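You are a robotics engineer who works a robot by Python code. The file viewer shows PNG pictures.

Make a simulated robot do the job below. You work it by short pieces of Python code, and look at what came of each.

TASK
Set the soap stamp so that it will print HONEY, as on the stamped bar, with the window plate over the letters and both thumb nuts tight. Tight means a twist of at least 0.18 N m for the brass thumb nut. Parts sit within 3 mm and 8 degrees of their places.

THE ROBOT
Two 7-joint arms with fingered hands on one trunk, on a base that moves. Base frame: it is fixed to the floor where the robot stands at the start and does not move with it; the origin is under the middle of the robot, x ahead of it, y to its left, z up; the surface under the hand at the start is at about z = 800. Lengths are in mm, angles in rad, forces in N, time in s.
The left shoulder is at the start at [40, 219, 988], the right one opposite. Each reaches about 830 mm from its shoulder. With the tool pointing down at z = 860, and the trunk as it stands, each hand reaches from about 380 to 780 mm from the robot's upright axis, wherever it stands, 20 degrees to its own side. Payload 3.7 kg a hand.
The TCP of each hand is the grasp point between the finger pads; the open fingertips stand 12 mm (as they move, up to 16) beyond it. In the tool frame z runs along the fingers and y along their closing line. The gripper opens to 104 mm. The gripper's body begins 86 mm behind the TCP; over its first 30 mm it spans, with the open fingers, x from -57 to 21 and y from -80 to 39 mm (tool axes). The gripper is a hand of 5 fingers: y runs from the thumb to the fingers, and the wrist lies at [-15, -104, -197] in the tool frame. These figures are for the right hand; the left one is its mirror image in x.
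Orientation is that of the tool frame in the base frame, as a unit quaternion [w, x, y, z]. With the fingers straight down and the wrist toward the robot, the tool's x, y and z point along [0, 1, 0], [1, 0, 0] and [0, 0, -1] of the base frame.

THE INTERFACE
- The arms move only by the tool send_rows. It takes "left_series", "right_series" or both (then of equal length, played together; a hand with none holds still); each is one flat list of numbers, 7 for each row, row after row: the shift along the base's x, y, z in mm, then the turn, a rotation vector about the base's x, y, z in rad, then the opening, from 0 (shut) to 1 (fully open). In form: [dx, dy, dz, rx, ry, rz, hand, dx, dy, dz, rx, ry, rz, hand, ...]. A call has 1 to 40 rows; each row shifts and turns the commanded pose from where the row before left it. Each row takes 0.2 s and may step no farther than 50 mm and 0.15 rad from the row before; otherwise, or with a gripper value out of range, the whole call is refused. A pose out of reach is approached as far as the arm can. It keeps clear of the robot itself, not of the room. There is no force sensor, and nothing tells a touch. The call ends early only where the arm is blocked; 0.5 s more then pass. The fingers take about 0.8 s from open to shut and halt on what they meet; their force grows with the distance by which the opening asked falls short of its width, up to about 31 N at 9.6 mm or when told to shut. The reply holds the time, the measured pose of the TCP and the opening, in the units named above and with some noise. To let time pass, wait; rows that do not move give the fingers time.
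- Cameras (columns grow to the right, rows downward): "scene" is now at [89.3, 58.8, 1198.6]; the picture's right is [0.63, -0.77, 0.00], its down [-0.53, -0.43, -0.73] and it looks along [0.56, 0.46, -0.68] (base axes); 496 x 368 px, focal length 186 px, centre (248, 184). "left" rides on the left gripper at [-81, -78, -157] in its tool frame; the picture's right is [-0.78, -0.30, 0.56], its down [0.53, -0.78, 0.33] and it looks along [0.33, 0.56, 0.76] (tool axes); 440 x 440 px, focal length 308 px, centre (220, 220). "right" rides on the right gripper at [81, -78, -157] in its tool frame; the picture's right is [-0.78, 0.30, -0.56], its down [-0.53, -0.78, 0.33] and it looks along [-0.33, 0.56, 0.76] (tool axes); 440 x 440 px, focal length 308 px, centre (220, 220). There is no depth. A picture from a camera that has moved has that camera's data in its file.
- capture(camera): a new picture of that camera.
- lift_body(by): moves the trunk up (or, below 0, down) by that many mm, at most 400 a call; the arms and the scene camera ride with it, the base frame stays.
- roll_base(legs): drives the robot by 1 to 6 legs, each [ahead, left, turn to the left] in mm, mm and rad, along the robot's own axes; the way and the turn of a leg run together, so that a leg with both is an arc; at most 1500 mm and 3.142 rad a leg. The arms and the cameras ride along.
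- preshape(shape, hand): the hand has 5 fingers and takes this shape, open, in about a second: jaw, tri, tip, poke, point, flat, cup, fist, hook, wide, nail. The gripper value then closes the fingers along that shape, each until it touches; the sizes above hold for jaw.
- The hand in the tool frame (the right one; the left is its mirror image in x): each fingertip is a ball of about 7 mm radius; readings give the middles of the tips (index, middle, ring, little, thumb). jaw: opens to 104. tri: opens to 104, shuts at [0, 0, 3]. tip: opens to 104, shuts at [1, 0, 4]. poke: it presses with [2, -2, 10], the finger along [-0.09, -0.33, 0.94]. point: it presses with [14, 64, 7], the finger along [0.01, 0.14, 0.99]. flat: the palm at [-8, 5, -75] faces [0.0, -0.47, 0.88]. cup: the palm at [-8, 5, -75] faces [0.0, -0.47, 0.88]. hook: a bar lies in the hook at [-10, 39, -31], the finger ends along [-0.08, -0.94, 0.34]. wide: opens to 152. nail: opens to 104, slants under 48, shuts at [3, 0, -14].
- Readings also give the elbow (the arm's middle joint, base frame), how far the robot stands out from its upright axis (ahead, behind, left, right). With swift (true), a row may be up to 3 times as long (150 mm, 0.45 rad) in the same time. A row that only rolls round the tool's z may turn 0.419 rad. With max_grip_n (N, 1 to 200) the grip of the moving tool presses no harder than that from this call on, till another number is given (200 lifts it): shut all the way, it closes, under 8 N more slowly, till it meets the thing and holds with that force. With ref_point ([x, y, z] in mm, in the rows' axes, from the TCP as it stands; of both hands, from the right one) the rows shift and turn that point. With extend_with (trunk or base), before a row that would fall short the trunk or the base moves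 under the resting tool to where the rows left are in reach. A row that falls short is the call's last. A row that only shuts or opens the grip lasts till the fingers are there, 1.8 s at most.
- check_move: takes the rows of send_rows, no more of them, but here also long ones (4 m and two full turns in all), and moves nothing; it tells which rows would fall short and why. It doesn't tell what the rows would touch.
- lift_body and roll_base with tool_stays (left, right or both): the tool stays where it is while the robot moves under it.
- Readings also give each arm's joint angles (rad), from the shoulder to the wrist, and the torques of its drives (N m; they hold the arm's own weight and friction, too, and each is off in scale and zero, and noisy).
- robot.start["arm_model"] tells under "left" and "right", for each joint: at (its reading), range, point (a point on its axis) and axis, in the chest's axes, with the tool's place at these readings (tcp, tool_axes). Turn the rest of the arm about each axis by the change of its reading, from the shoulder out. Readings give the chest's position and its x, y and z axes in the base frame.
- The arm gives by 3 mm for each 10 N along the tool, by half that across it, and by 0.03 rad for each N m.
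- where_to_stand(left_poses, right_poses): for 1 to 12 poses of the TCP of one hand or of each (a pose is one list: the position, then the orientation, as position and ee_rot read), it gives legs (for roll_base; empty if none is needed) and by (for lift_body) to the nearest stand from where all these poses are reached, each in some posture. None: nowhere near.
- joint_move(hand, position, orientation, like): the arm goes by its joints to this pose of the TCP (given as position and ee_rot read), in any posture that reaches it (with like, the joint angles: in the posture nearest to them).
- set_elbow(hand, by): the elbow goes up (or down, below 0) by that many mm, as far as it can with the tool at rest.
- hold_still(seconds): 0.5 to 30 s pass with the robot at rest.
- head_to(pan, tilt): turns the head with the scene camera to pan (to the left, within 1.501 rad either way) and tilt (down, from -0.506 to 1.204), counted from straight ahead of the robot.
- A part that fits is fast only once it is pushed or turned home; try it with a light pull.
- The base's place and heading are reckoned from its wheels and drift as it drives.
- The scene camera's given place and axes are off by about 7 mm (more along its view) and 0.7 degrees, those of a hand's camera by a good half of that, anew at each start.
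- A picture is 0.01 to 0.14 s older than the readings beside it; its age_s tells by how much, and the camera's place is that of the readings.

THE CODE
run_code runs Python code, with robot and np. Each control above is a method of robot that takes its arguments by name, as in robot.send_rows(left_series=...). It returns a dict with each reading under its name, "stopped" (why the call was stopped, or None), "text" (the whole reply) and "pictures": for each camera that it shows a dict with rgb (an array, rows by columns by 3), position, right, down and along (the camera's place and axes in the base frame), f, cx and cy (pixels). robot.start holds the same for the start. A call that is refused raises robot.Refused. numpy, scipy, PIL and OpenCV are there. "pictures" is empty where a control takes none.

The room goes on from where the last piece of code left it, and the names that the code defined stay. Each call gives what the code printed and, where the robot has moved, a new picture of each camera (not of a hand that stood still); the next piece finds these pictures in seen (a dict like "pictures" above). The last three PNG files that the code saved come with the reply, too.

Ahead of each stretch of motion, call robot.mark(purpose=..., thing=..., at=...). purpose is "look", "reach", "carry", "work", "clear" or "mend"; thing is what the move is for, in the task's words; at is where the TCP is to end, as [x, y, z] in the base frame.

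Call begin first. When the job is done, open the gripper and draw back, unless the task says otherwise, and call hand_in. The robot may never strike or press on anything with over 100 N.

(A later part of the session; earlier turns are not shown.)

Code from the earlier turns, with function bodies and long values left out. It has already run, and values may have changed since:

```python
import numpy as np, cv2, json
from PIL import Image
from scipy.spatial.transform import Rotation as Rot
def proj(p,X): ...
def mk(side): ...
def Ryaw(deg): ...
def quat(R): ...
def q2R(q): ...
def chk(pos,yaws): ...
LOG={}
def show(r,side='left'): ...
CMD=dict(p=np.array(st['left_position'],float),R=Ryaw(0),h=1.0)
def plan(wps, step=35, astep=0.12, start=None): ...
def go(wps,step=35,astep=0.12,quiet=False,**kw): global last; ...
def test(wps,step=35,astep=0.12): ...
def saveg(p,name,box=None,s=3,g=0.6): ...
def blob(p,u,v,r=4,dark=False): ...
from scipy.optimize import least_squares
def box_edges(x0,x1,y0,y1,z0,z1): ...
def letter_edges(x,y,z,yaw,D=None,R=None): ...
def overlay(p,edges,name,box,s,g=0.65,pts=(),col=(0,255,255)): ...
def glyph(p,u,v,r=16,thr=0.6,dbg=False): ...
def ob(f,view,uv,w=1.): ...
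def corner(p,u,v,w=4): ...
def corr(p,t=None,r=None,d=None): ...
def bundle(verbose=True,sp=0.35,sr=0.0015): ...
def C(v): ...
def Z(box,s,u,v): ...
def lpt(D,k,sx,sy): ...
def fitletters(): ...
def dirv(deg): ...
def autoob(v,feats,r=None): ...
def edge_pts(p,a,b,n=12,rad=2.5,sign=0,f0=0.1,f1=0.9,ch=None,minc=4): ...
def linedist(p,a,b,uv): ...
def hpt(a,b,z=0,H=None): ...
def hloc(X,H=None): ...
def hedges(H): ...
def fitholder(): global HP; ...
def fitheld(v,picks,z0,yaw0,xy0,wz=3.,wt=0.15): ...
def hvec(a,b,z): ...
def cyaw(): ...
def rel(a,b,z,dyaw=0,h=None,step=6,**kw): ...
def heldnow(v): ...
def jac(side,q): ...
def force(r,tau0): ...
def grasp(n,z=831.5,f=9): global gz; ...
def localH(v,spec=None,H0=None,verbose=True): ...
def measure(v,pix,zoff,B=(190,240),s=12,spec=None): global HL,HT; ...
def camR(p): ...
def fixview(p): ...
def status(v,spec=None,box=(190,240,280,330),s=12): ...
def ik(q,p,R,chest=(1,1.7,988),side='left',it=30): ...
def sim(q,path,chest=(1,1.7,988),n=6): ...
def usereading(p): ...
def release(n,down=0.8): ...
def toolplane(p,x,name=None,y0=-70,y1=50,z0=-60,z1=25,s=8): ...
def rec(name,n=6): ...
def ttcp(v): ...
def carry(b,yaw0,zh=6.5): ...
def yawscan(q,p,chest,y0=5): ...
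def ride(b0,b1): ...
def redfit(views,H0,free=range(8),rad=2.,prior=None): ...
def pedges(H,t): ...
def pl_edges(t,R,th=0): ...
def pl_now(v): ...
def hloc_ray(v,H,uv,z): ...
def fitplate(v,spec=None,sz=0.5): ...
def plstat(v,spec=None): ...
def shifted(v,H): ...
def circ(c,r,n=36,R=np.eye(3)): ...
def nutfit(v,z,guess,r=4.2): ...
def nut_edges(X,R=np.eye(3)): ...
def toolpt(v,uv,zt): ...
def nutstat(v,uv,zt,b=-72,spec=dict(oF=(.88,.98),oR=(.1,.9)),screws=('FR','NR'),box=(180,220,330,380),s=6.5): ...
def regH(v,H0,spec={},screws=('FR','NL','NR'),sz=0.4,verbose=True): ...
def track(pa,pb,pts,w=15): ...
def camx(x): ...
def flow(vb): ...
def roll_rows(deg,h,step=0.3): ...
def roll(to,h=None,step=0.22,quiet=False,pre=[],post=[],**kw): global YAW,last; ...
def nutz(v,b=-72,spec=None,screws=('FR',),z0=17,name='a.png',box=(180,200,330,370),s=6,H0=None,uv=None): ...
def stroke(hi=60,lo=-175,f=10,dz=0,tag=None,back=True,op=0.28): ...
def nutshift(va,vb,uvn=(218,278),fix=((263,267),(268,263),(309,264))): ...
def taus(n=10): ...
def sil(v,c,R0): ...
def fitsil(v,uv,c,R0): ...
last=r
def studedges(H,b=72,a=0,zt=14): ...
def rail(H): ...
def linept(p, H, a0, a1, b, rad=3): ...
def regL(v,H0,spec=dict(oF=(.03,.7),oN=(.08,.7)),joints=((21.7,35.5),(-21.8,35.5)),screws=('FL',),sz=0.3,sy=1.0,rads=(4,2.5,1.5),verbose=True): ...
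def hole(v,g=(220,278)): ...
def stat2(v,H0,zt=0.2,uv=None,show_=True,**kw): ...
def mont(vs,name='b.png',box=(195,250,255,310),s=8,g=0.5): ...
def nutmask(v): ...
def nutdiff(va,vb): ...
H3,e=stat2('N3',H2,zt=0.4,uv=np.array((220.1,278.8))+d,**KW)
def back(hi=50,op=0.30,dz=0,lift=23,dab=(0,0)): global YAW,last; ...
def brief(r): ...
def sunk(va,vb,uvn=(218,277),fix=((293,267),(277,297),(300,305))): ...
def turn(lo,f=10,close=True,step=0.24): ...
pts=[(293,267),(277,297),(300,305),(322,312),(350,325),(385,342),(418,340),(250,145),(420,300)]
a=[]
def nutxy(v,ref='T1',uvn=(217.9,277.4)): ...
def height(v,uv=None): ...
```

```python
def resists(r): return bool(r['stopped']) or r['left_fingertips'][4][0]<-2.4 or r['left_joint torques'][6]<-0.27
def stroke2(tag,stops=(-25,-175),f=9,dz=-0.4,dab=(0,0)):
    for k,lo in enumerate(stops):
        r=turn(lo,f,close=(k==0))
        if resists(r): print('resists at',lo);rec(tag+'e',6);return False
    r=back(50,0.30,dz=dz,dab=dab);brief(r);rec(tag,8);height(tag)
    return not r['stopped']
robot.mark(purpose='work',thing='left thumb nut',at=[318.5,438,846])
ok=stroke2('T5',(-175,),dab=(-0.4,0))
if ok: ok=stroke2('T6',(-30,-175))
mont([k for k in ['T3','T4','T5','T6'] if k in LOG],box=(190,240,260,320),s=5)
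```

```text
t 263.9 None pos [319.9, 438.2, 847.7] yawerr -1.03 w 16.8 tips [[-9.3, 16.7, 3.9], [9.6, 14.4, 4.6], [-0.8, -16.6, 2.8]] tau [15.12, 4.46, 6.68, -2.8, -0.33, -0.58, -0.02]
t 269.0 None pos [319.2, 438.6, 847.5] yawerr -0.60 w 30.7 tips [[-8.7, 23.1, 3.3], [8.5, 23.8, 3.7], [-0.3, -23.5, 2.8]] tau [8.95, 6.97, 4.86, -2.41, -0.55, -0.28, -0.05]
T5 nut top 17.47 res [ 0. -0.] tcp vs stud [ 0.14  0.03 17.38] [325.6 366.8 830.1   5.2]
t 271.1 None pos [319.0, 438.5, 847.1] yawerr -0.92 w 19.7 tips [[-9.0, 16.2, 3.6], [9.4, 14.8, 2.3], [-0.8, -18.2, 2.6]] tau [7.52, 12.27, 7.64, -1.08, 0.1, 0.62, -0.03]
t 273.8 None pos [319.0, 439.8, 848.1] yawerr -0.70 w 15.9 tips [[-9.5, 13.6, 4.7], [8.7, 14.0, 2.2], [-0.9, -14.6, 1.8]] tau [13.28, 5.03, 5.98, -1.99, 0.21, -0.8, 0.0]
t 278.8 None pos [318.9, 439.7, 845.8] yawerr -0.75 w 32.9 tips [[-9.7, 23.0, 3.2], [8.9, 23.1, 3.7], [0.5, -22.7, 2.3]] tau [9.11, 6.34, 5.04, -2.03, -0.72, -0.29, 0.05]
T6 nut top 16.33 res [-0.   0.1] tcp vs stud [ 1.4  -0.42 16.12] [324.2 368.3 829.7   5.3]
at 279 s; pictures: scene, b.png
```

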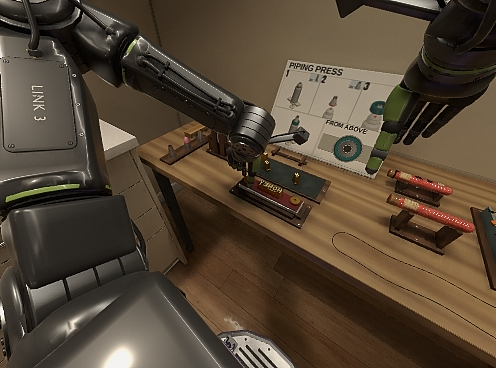

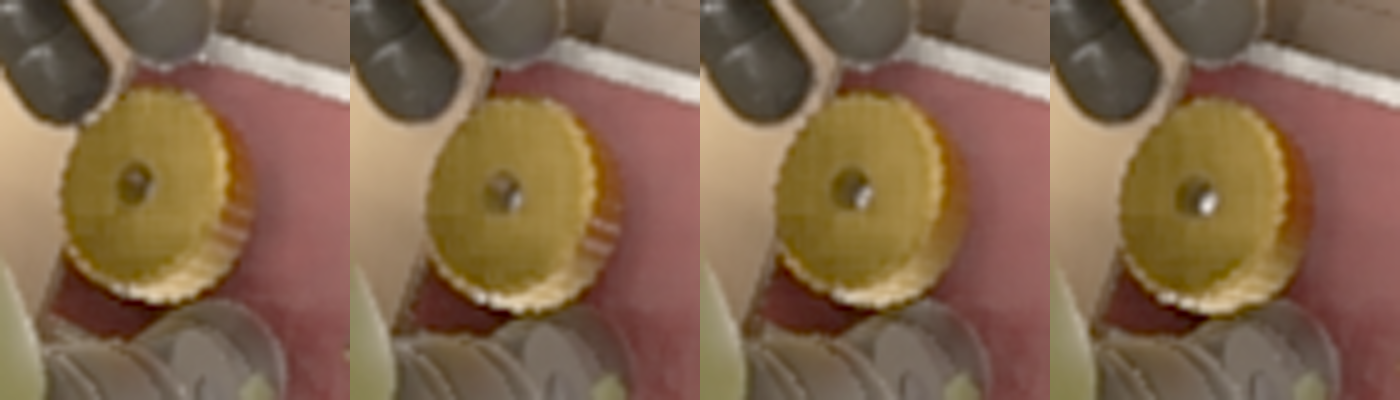

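```python
ok=stroke2('T7',(-10,-65,-120,-175),f=11,dz=-0.2,dab=(-0.3,0))
k='T7' if ok else 'T7e'
saveg(LOG[k],'a.png',(170,215,320,345),7,0.6)
```

```text
t 280.9 None pos [318.6, 439.9, 845.8] yawerr -0.87 w 16.7 tips [[-9.5, 13.7, 3.6], [9.1, 14.0, 3.2], [-2.1, -19.9, 2.8]] tau [6.95, 11.26, 6.84, -1.33, -0.35, 0.72, -0.06]
t 282.2 None pos [318.1, 439.9, 845.6] yawerr -0.87 w 17.1 tips [[-8.6, 13.2, 4.3], [10.2, 13.9, 3.2], [-2.3, -17.4, 3.3]] tau [7.99, 12.48, 8.04, -1.4, 0.49, 0.69, -0.1]
t 283.5 None pos [318.4, 440.1, 845.7] yawerr -0.27 w 15.9 tips [[-9.4, 13.7, 3.7], [9.4, 13.9, 3.5], [-1.6, -17.8, 2.8]] tau [11.44, 7.69, 5.37, -0.71, 0.27, -0.74, -0.04]
t 284.7 None pos [318.4, 439.5, 845.7] yawerr -0.70 w 15.3 tips [[-10.0, 14.4, 5.8], [9.2, 11.7, 2.8], [0.2, -17.2, 3.3]] tau [14.42, 3.66, 5.33, -1.79, -0.15, -0.87, -0.09]
t 289.8 None pos [317.7, 438.4, 847.5] yawerr -0.86 w 32.0 tips [[-8.9, 22.2, 4.0], [9.7, 22.9, 4.3], [0.4, -24.0, 2.9]] tau [9.22, 6.71, 5.1, -2.46, -0.67, -0.28, -0.04]
T7 nut top 17.48 res [ 0.1 -0.3] tcp vs stud [-0.79 -1.28 17.03] [324.8 368.  830.5   5.1]
at 290 s; pictures: scene, a.png
```

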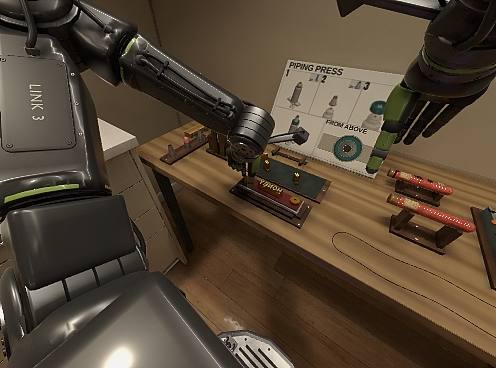

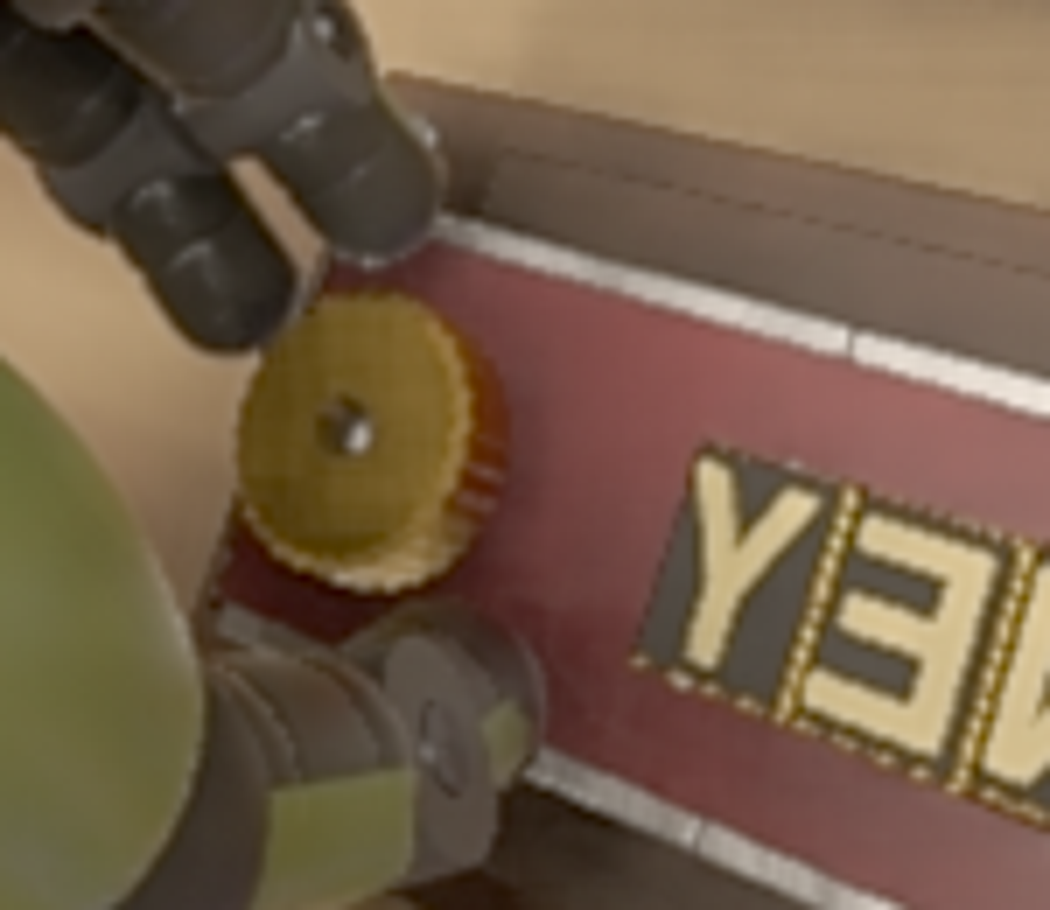

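```python
def height(v,uv=None):
    H=H3.copy();p=C(v);H[:2]+=hvec(0,linept(p,H,21,22,35.5,5)[1],0)[:2]
    H=regL(v,H,spec=dict(oF=(.1,.66),oN=(.15,.66)),joints=((21.7,35.5),(21.7,-35.5)),screws=(),verbose=False,sz=3)
    uv=nutxy(v) if uv is None else uv
    s=least_squares(lambda z:proj(p,hpt(0,72,z[0],H))-uv,[18.])
    print(v,'nut top %.2f'%s.x[0],'res',s.fun.round(1),'tcp vs stud',(hloc(LOG[v]['tcp'],H)-[0,72,0]).round(2),H[:4].round(1))
    return s.x[0],hloc(LOG[v]['tcp'],H)-[0,72,0]
for v in ['T1','T2','T3','T4','T5','T6','T7']: height(v)
ims=[]
for v,uv in [(k,nutxy(k)) for k in ['T3','T4','T5','T6','T7']]+[('R5',(218,278)),('R6',(218,278)),('R7',(218.4,278.4)),('M0',(211.3,288.6)),('M2',(220,281.7))]:
    M=np.array([[14,0,140-14*uv[0]+7],[0,14,140-14*uv[1]+7]],float)
    a=cv2.warpAffine(np.float32(LOG[v]['rgb']),M,(280,280),flags=cv2.INTER_CUBIC);ims.append((255*(np.clip(a,0,255)/255)**0.7).astype(np.uint8))
Image.fromarray(np.vstack([np.hstack(ims[:5]),np.hstack(ims[5:])])).save('a.png')
```

```text
T1 nut top 19.38 res [-0.  0.] tcp vs stud [ 0.26 -0.65 18.01] [324.9 365.8 829.9   5. ]
T2 nut top 18.84 res [-0.   0.1] tcp vs stud [ 1.89  0.39 17.3 ] [324.  367.6 830.6   5.5]
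T3 nut top 18.28 res [ 0.  -0.1] tcp vs stud [ 0.32 -1.52 17.05] [325.9 367.7 830.    5.1]
T4 nut top 18.32 res [ 0.  -0.1] tcp vs stud [ 0.61  0.8  17.48] [325.8 366.1 830.1   5.5]
T5 nut top 17.41 res [ 0. -0.] tcp vs stud [1.600e-01 1.000e-02 1.735e+01] [325.6 366.9 830.1   5.2]
T6 nut top 16.89 res [-0.   0.1] tcp vs stud [ 1.39 -0.52 16.83] [324.1 368.4 829.    5.3]
T7 nut top 17.04 res [ 0.1 -0.2] tcp vs stud [-0.75 -1.23 16.51] [324.8 368.  831.    5.1]
at 290 s; pictures: a.png
```

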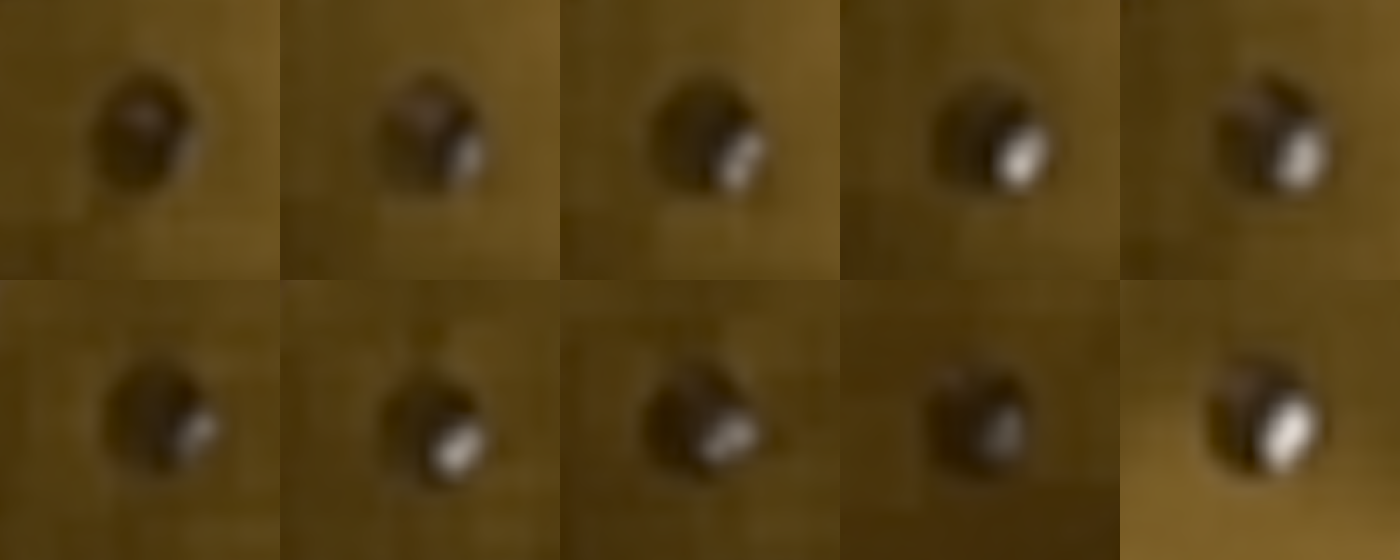

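```python
def resists(r): return bool(r['stopped']) or r['left_fingertips'][4][0]<-3.0 or r['left_joint torques'][6]<-0.25
ok=stroke2('T8',(-10,-65,-120,-175),f=11,dz=-0.3,dab=(0,0))
k='T8' if ok else 'T8e'
saveg(LOG[k],'a.png',(170,215,320,345),7,0.6)
```

```text
t 292.1 None pos [318.1, 436.8, 846.4] yawerr -0.46 w 18.3 tips [[-8.3, 14.9, 3.9], [8.5, 15.3, 4.3], [-3.1, -17.0, 2.1]] tau [7.1, 11.71, 6.36, -1.76, -0.49, 0.37, -0.15]
resists at -10
at 292 s; pictures: scene, left, a.png
```

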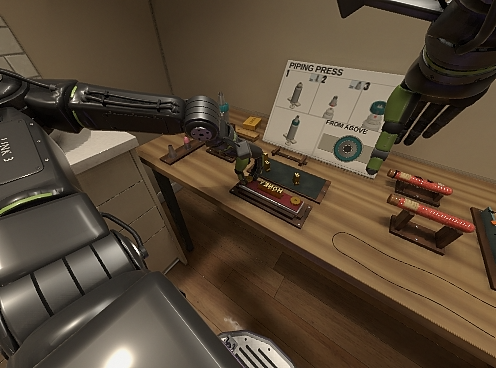

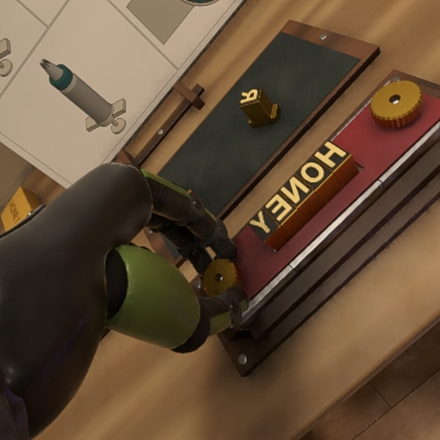

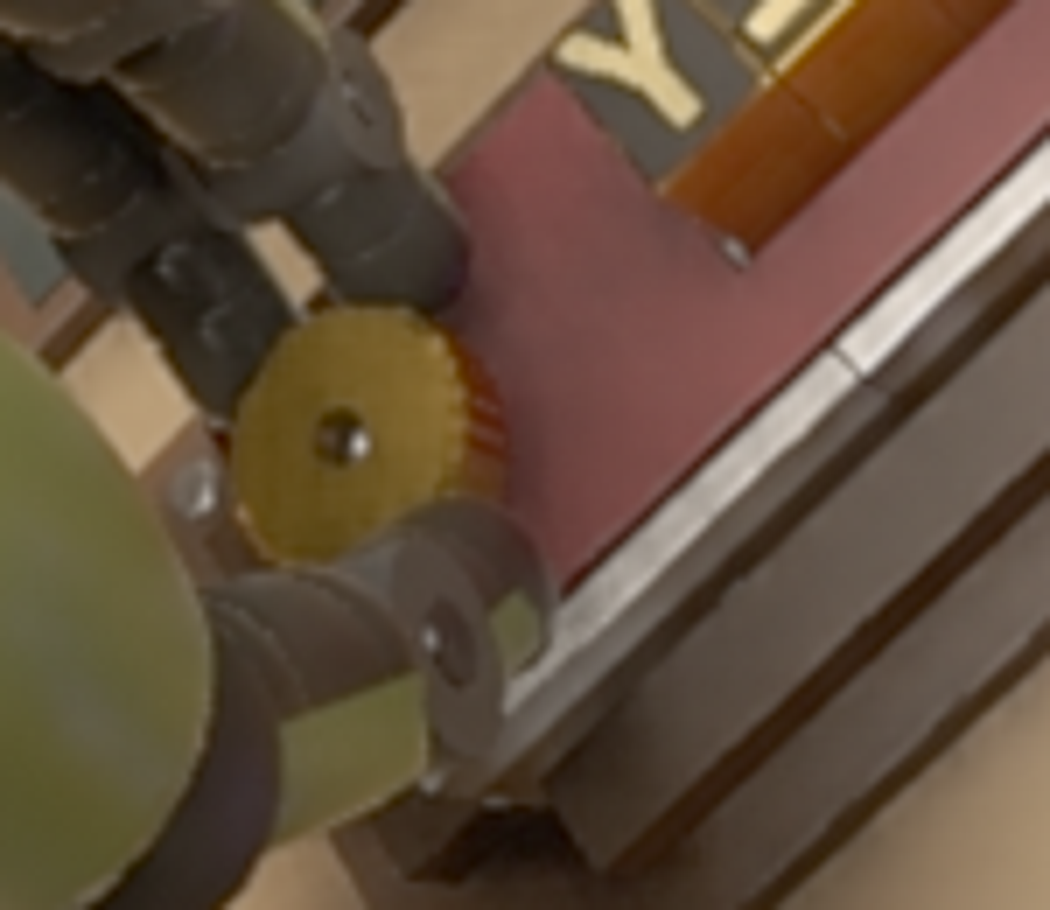

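```python
saveg(LOG['T8e'],'b.png',(340,60,440,160),10,0.6)
r=roll(-35,0,0.08,pre=[0,0,0,0,0,0,0.0],max_grip_n=20,quiet=True);brief(r)
rec('T8f',6)
saveg(LOG['T8f'],'a.png',(170,215,320,345),7,0.6)
```

```text
t 294.0 None pos [317.6, 437.2, 846.3] yawerr -0.49 w 16.9 tips [[-9.0, 14.2, 2.9], [8.5, 15.3, 4.3], [-3.7, -17.0, 3.3]] tau [6.88, 12.57, 7.99, -2.5, -0.65, 0.64, -0.3]
at 294 s; pictures: scene, left, b.png, a.png
```

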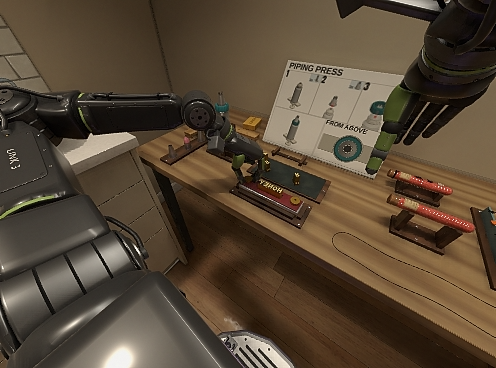

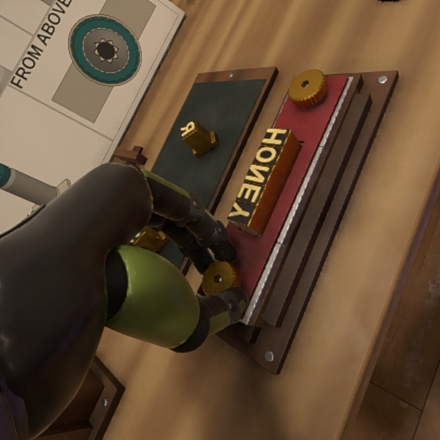

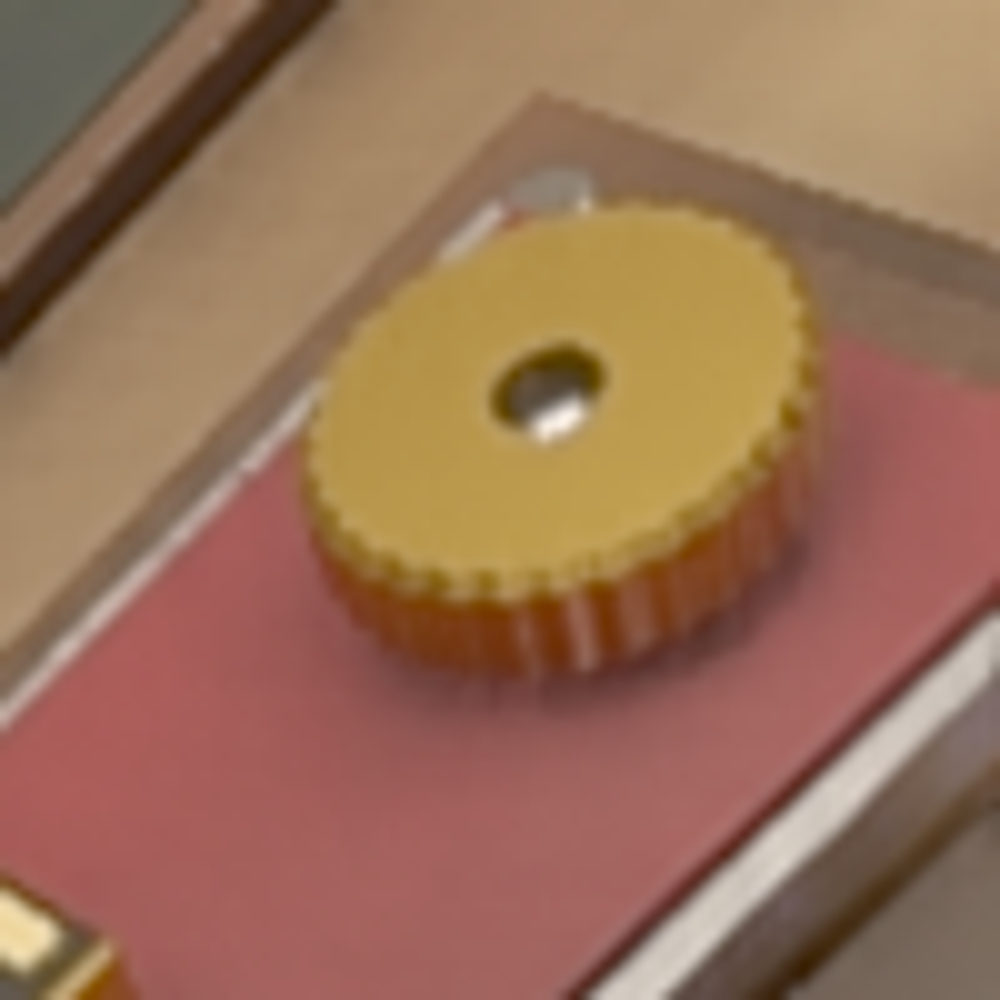

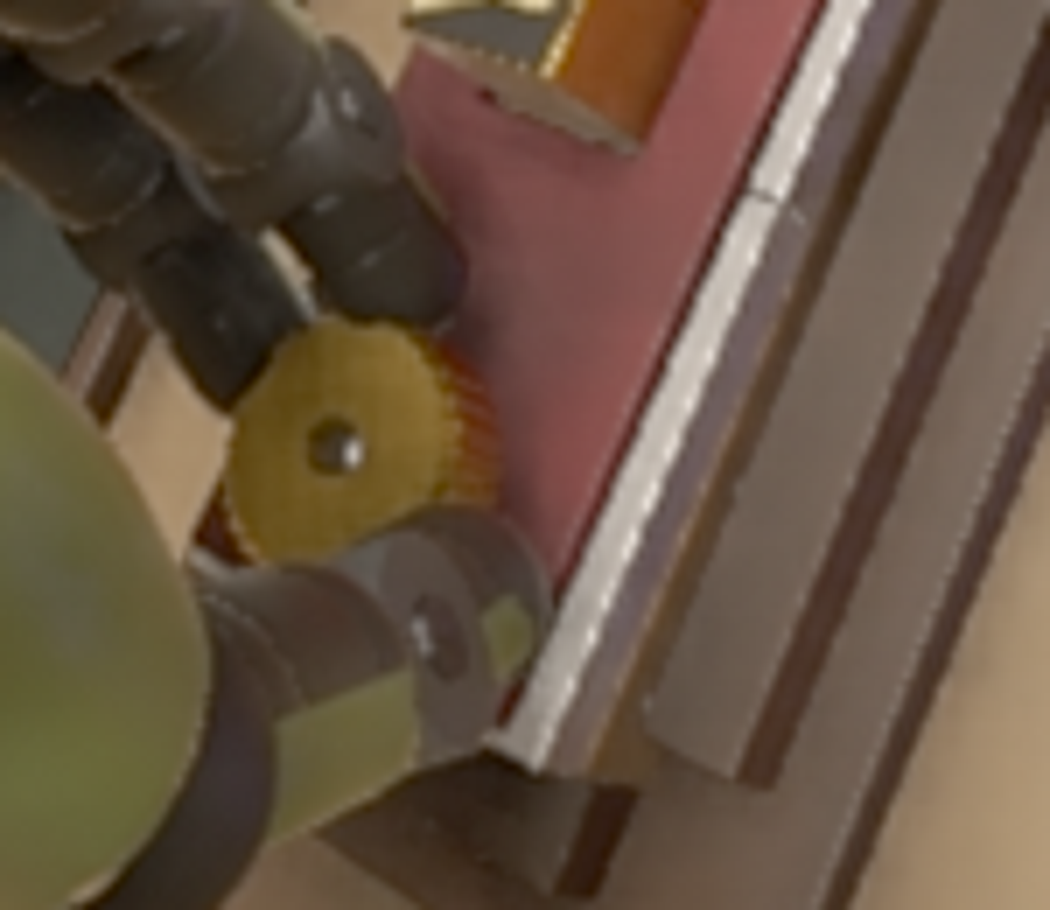

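```python
saveg(LOG['T8f'],'b.png',(275,50,355,130),12,0.6)
r=roll(-53,0,0.07,pre=[0,0,0,0,0,0,0.0],max_grip_n=25,quiet=True);brief(r)
rec('T8g',6)
saveg(LOG['T8g'],'a.png',(170,215,320,345),7,0.6)
```

```text
t 295.6 None pos [317.0, 437.9, 846.4] yawerr -0.53 w 15.7 tips [[-8.8, 13.0, 2.8], [8.1, 14.9, 4.1], [-1.3, -16.8, 2.6]] tau [7.97, 13.19, 8.36, -2.52, -0.46, 1.3, -0.36]
at 296 s; pictures: scene, left, b.png, a.png
```

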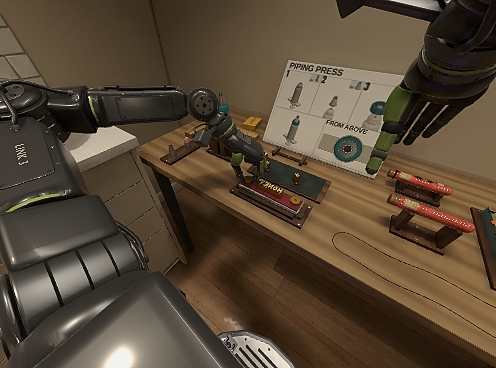

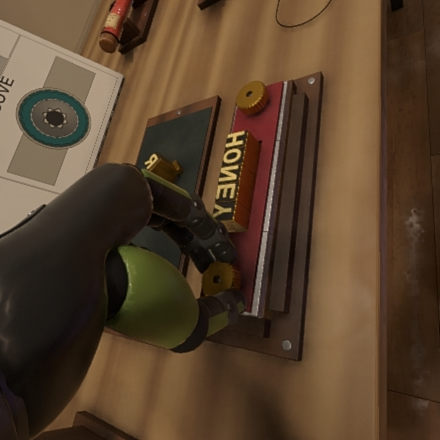

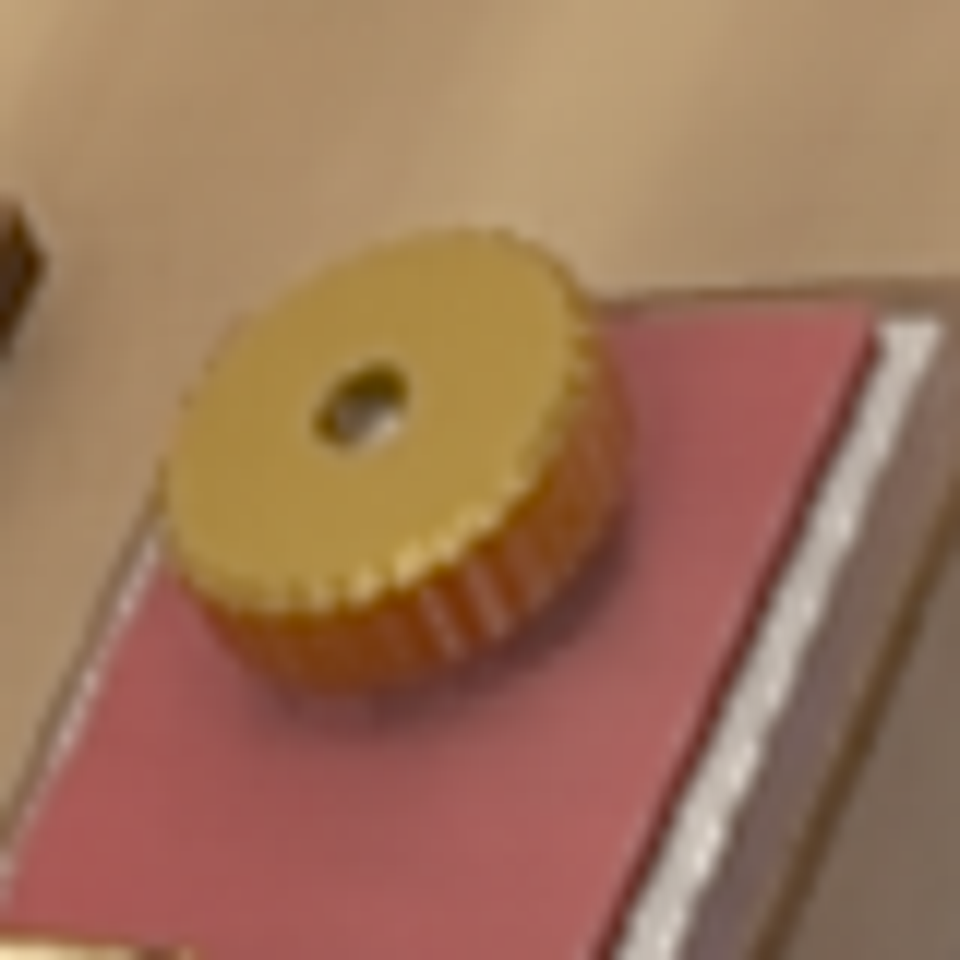

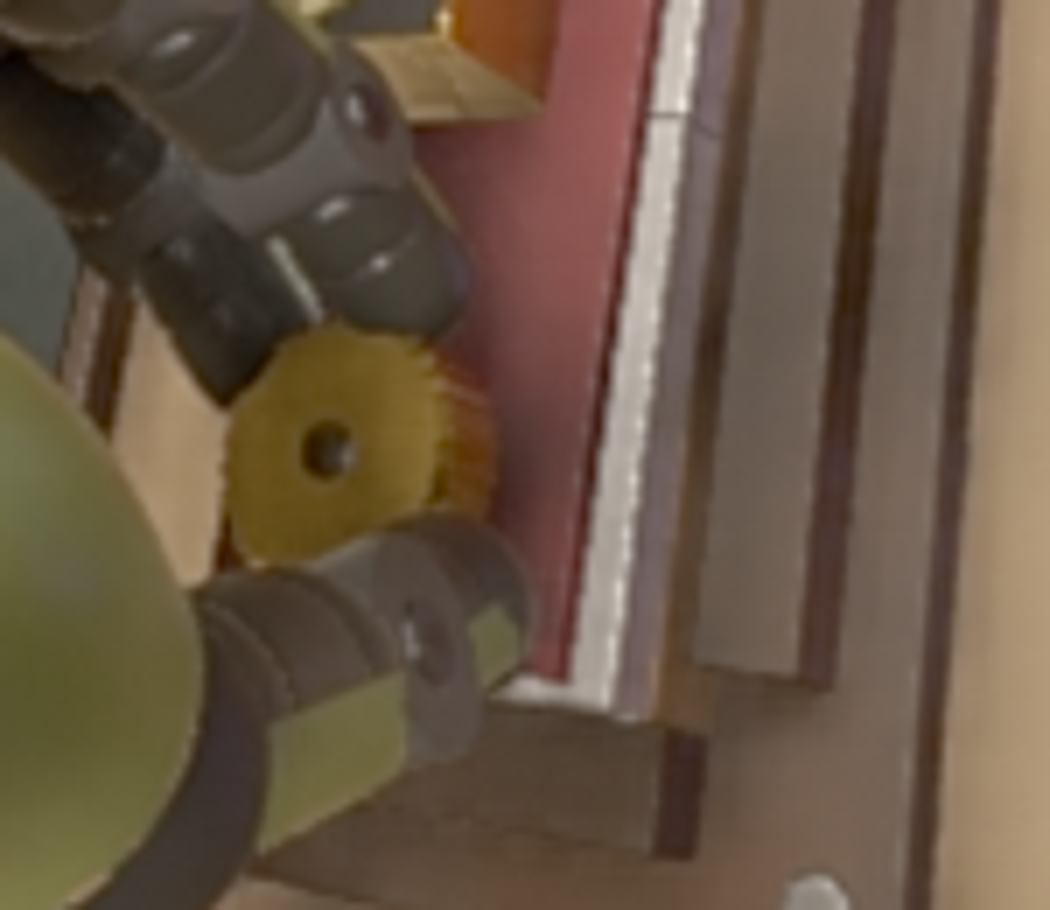

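```python
q=last['left_joint angles'];J=jac('left',q);R=q2R(last['left_ee_rot'])
Jt=np.hstack([J[:,:3]@R,J[:,3:]@R]);print(Jt.round(3))
d=np.array(last['left_joint torques'])-np.array([7.8,12.4,7.9,-1.3,0.35,0.67,-0.07])
W=1/np.array([.6,.6,.5,.4,.3,.25,.05])
for cols in ([0,1,2,5],[0,1,2,3,4,5]):
    A=Jt[:,cols]*W[:,None];x=np.linalg.lstsq(A,d*W,rcond=None)[0];print(cols,x.round(2),'sd',np.sqrt(np.diag(np.linalg.inv(A.T@A))).round(2))
mont(['T7','T8e','T8f','T8g'],box=(192,250,252,312),s=6.5,g=0.7)
print(CMD['p'])
```

```text
[[ 0.109  0.086 -0.364 -0.594  0.804  0.012]
 [ 0.019  0.026 -0.075  0.747  0.547  0.378]
 [ 0.063  0.174 -0.343 -0.65   0.719  0.246]
 [-0.389  0.077  0.087  0.183 -0.165  0.969]
 [-0.172  0.08  -0.054 -0.398 -0.914 -0.08 ]
 [ 0.111  0.175 -0.084 -0.865  0.403 -0.297]
 [-0.035  0.012 -0.009 -0.005 -0.6   -0.8  ]]
[0, 1, 2, 5] [4.32 1.61 0.75 0.19] sd [0.84 1.6  1.43 0.07]
[0, 1, 2, 3, 4, 5] [ 5.41  5.14  0.81  0.78 -0.1   0.26] sd [2.78 4.02 1.43 0.72 0.69 0.46]
[317.13111919 437.91241011 843.7       ]
at 296 s; pictures: b.png
```

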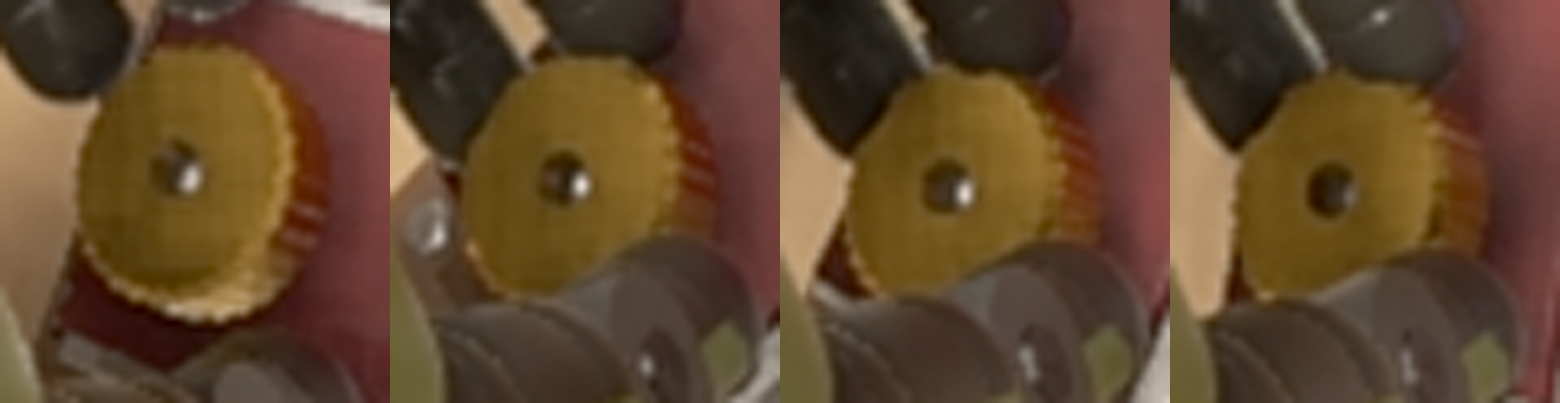

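```python
BASE={-10:[6.95,11.26,6.84,-1.33,-0.35,0.72,-0.06],-30:[7.52,12.27,7.64,-1.08,0.1,0.62,-0.05],-65:[7.99,12.48,8.04,-1.4,0.49,0.69,-0.07],-120:[11.44,7.69,5.37,-0.71,0.27,-0.74,-0.06],-175:[14.4,4.8,6.6,-1.8,0.3,-0.5,-0.06]}
def twist(r,yaw):
    ks=sorted(BASE);b=np.array([np.interp(yaw,ks,[BASE[k][i] for k in ks]) for i in range(7)])
    J=jac('left',r['left_joint angles']);R=q2R(r['left_ee_rot']);Jt=np.hstack([J[:,:3]@R,J[:,3:]@R])
    W=1/np.array([.8,.8,.6,.4,.3,.35,.05]);A=Jt[:,[0,1,2,5]]*W[:,None]
    x=np.linalg.lstsq(A,(np.array(r['left_joint torques'])-b)*W,rcond=None)[0];print('  F tool',x[:3].round(1),'twist %.2f'%x[3]);return x
r=roll(-78,0,0.09,quiet=True);brief(r);twist(r,-78)
rec('T8h',6)
mont(['T8e','T8f','T8g','T8h'],box=(185,240,260,320),s=5,g=0.7)
```

```text
t 297.0 None pos [320.6, 434.3, 846.8] yawerr -0.64 w 9.4 tips [[-8.2, 11.4, 3.9], [8.0, 10.3, 2.3], [10.8, 6.2, -6.3]] tau [9.05, 9.68, 6.05, -3.21, -0.74, -1.36, -0.02]
  F tool [ -3.4 -12.5  -3.6] twist -0.06
at 297 s; pictures: scene, left, b.png
```

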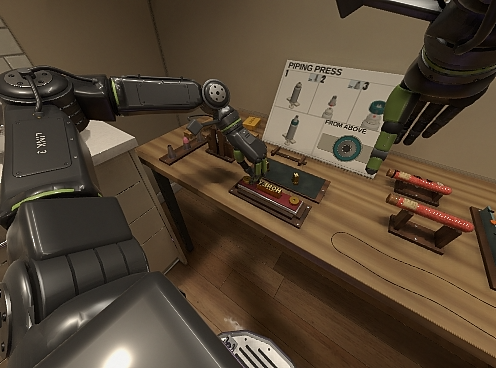

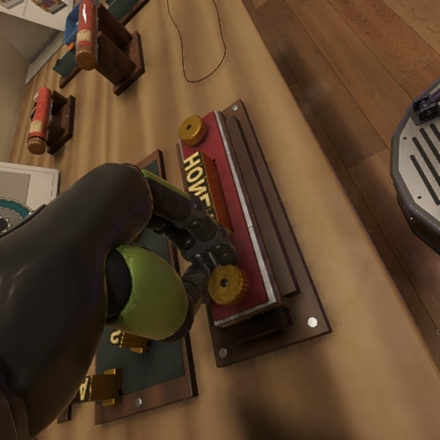

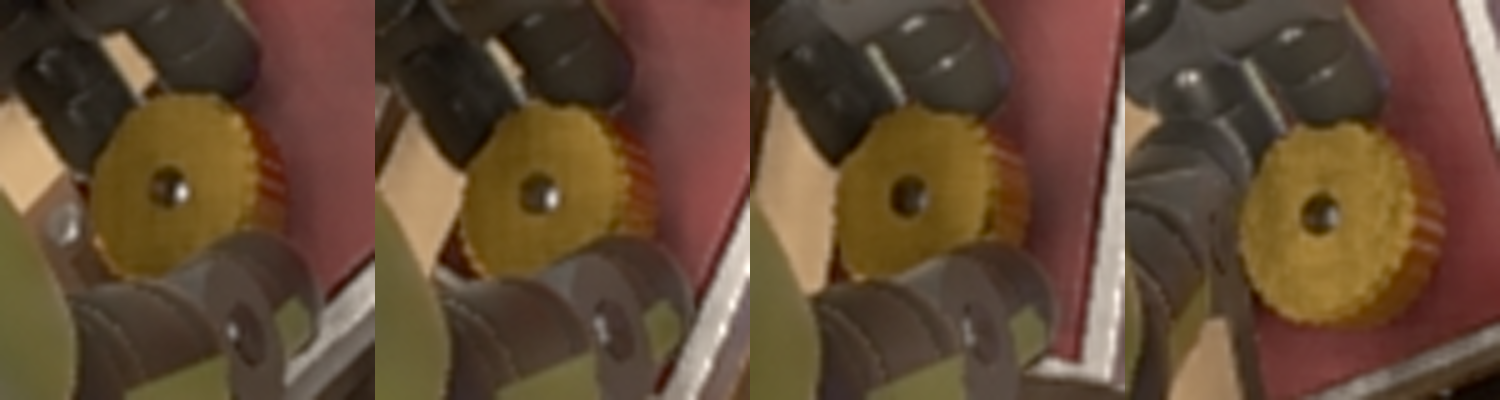

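```python
robot.mark(purpose='mend',thing='left thumb nut',at=[318.5,438,870])
r=robot.send_rows(left_series=[0,0,0,0,0,0,0.0]*2,max_grip_n=1.5);last=r;brief(r);twist(r,-78)
rec('T8i',4)
saveg(LOG['T8i'],'a.png',(150,200,320,360),6,0.6)
```

```text
t 297.9 None pos [321.7, 434.7, 847.1] yawerr -0.75 w 5.3 tips [[-9.1, 11.9, 5.2], [9.1, 9.9, 4.9], [10.3, 4.0, -4.0]] tau [7.77, 8.44, 3.77, -1.93, -0.85, -2.1, 0.13]
  F tool [ -6.9 -13.4   0.4] twist -0.16
at 298 s; pictures: scene, left, a.png
```

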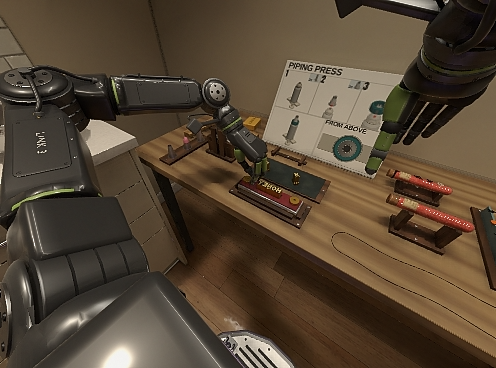

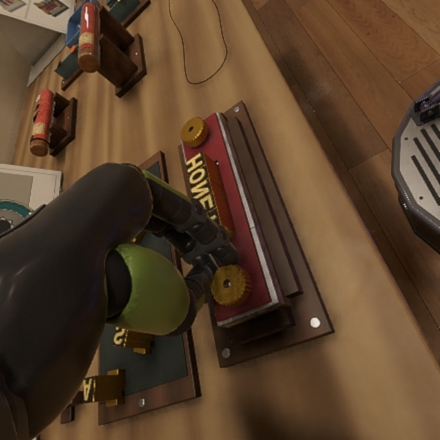

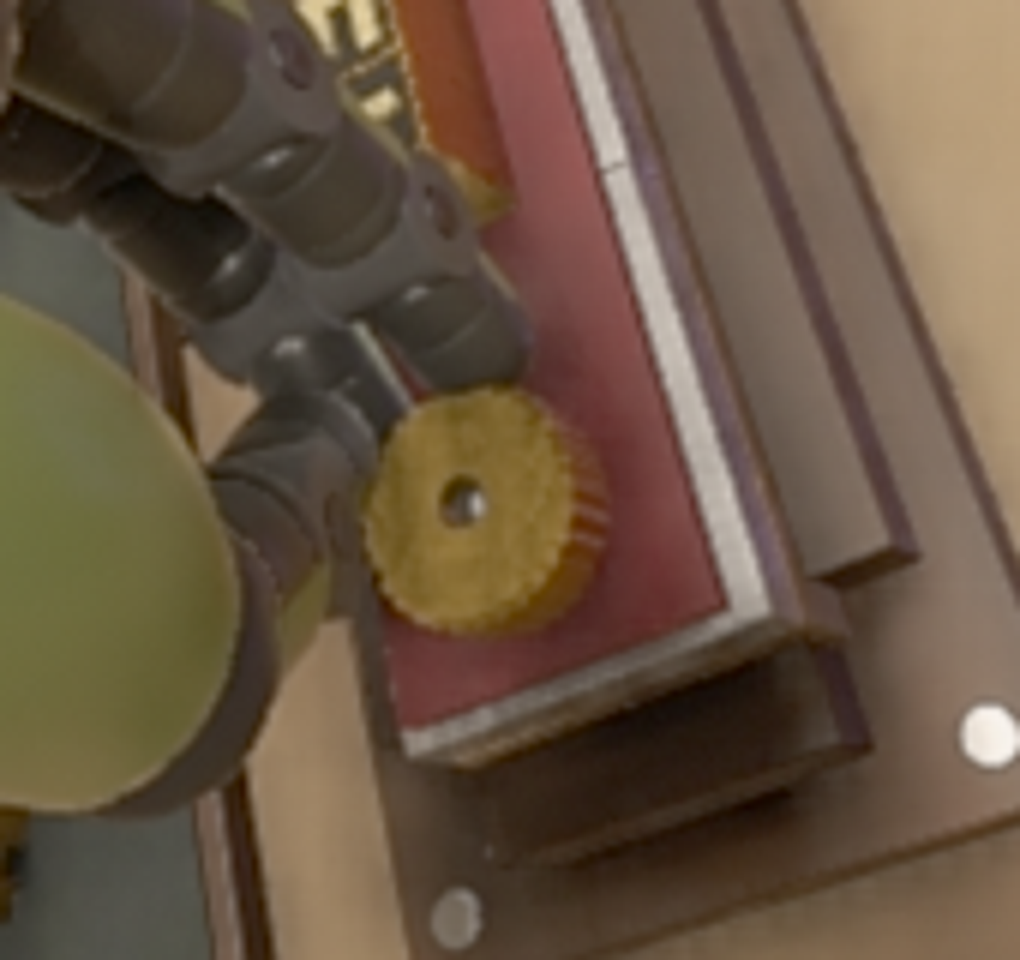

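```python
rows=[0,0,3,0,0,0,0.22, 0,0,9,0,0,0.02,0.24, 0,0,11,0,0,0.1,0.3]
mid=np.radians(20+78)-0.12;n=7
rows+=[0,0,0,0,0,float(mid/n),0.32]*n
r=robot.send_rows(left_series=rows,max_grip_n=10);last=r
CMD['p']=CMD['p']+[0,0,23];CMD['R']=Rot.from_euler('z',98,degrees=True).as_matrix()@CMD['R'];CMD['h']=0.32;YAW=20
brief(r);rec('T9',8)
saveg(LOG['T9'],'a.png',(170,190,440,400),4.2,0.65)
```

```text
t 300.4 None pos [319.4, 438.3, 868.4] yawerr -0.62 w 31.2 tips [[-9.0, 23.9, 4.0], [7.6, 23.4, 4.2], [0.3, -24.3, 3.4]] tau [6.91, 9.92, 6.06, -2.6, -0.57, 0.2, 0.02]
at 300 s; pictures: scene, left, a.png
```

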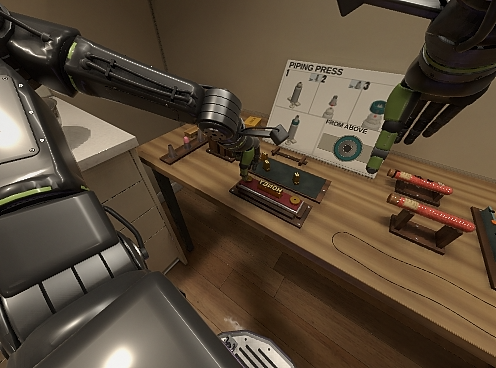

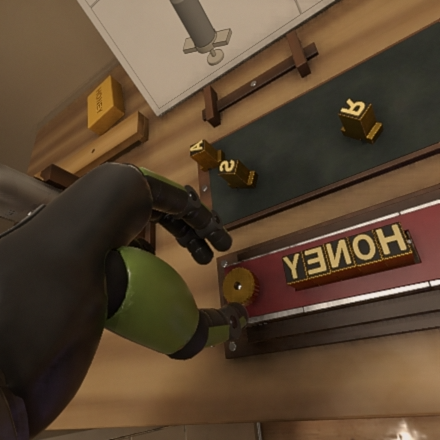

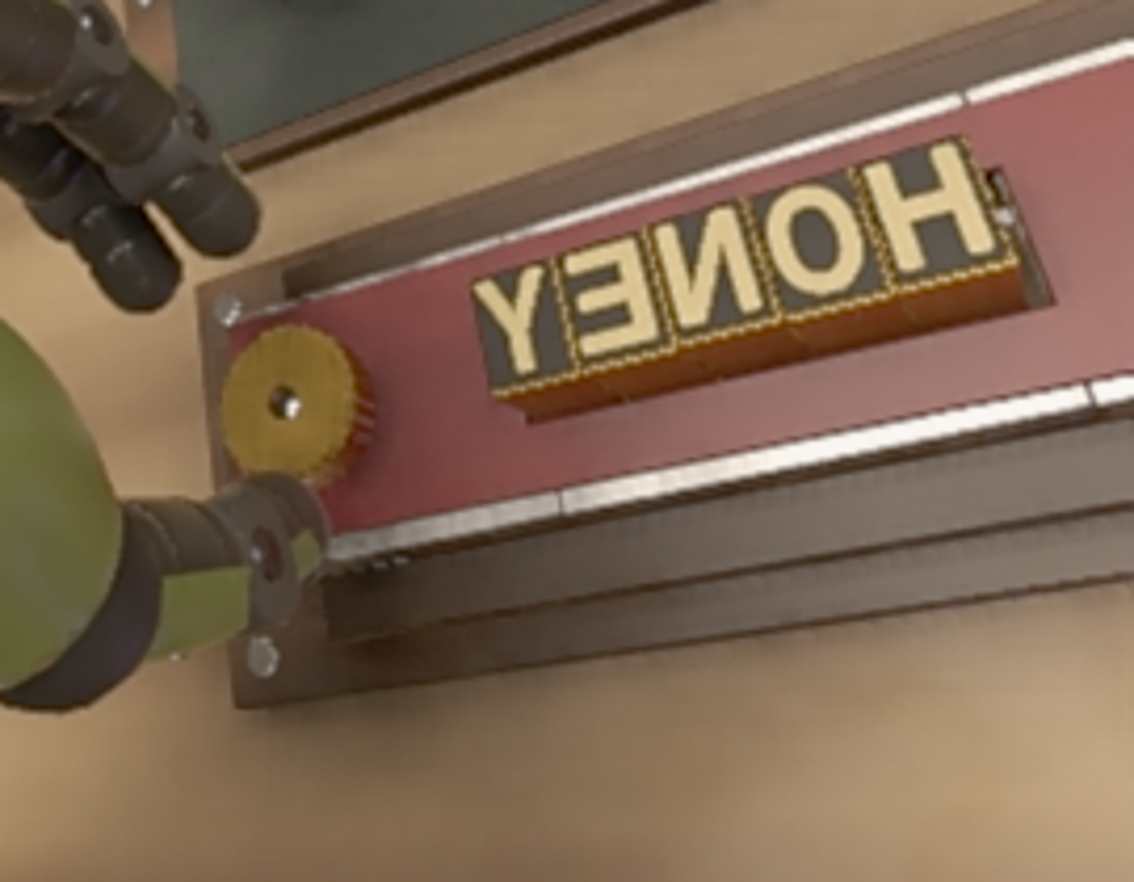

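```python
H9=regL('T9',H3,spec=dict(oF=(.2,.75),oN=(.12,.75)),joints=((-21.8,35.5),(-21.8,-35.5),(21.7,-35.5)),screws=(),sz=2)
p=C('T9');uv=np.array((170+284/4.2,190+402/4.2))
s=least_squares(lambda z:proj(p,hpt(0,72,z[0],H9))-uv,[18.]);print(s.x,s.fun,'tcp vs stud',(hloc(LOG['T9']['tcp'],H9)-[0,72,0]).round(2),hpt(0,72,0,H9),CMD['p'])
overlay(p,circ(hpt(0,72,s.x[0],H9),12.3)+[hedges(H9)[k] for k in ('oF','oN','oL')]+rail(H9),'a.png',(200,220,380,360),6)
```

```text
T9 holder [325.45 367.25 829.58   5.63] edges [-0.4 -0.4 -0.3 -0.3 -0.2 -0.1 -0.1 -0.1 -0.1 -0.1  0.3  0.1  0.2  0.1
  0.1 -0.   0.2  0.1  0.1  0.3  0.2  0.  -0.1] joints [ 0.17 -0.   -0.13] screws []
[16.23375871] [-0.10939502  0.30695901] tcp vs stud [ 0.95 -0.7  38.82] [318.3828533  438.90736075 829.58136239] [317.13111919 437.91241011 866.7       ]
at 300 s; pictures: a.png
```

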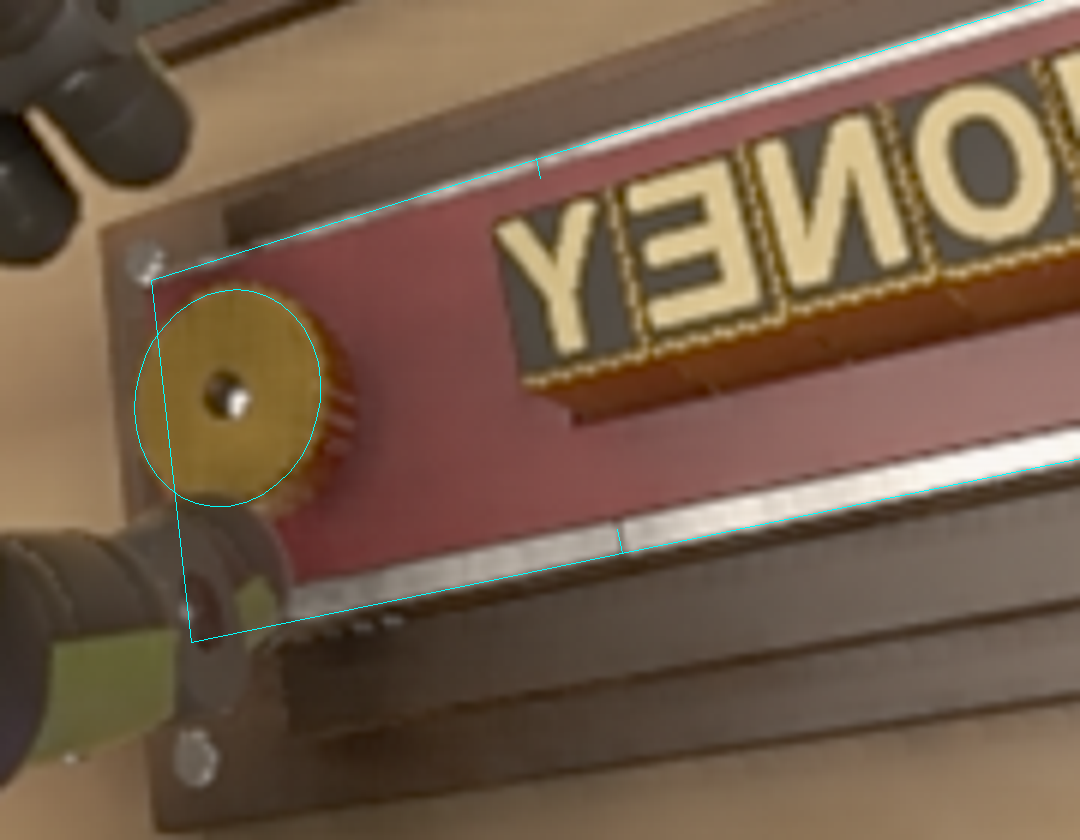

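```python
robot.mark(purpose='work',thing='left thumb nut',at=[318.4,438.8,845])
P=CMD['p']+hvec(-0.6,0.3,0)
r=go([([P[0],P[1],849],28,0.31,9),([P[0],P[1],842.1],30,0.31,3.5)],quiet=True);YAW=30;brief(r)
r=robot.send_rows(left_series=[0,0,0,0,0,0,0.0]*3,max_grip_n=22);last=r;CMD['h']=0;brief(r)
rec('U0',6)
r=roll(10,0,0.09,quiet=True);brief(r);rec('U1',6)
BASE[10]=[7.0,10.3,6.3,-1.4,-0.4,0.45,-0.06]
twist(r,10)
mont(['U0','U1'],box=(185,240,260,320),s=7,g=0.7)
```

```text
t 301.4 None pos [316.8, 439.4, 844.7] yawerr -0.77 w 30.9 tips [[-8.9, 22.8, 4.2], [7.6, 23.4, 4.2], [0.3, -24.3, 3.4]] tau [6.34, 7.76, 4.22, -1.23, -0.34, -0.02, 0.08]
t 302.9 None pos [316.9, 439.7, 846.5] yawerr -0.77 w 16.7 tips [[-8.7, 15.2, 3.3], [9.2, 14.8, 3.7], [-0.4, -18.5, 2.7]] tau [6.33, 7.84, 4.01, -1.31, -0.17, 0.01, -0.02]
t 304.2 None pos [317.3, 440.0, 846.1] yawerr -0.02 w 16.6 tips [[-7.9, 15.6, 4.0], [9.5, 12.5, 3.5], [-3.7, -18.2, 3.5]] tau [5.01, 10.12, 5.2, -0.51, -0.16, 0.58, -0.13]
  F tool [-1.2  0.9  5.4] twist 0.10
at 304 s; pictures: scene, left, b.png
```

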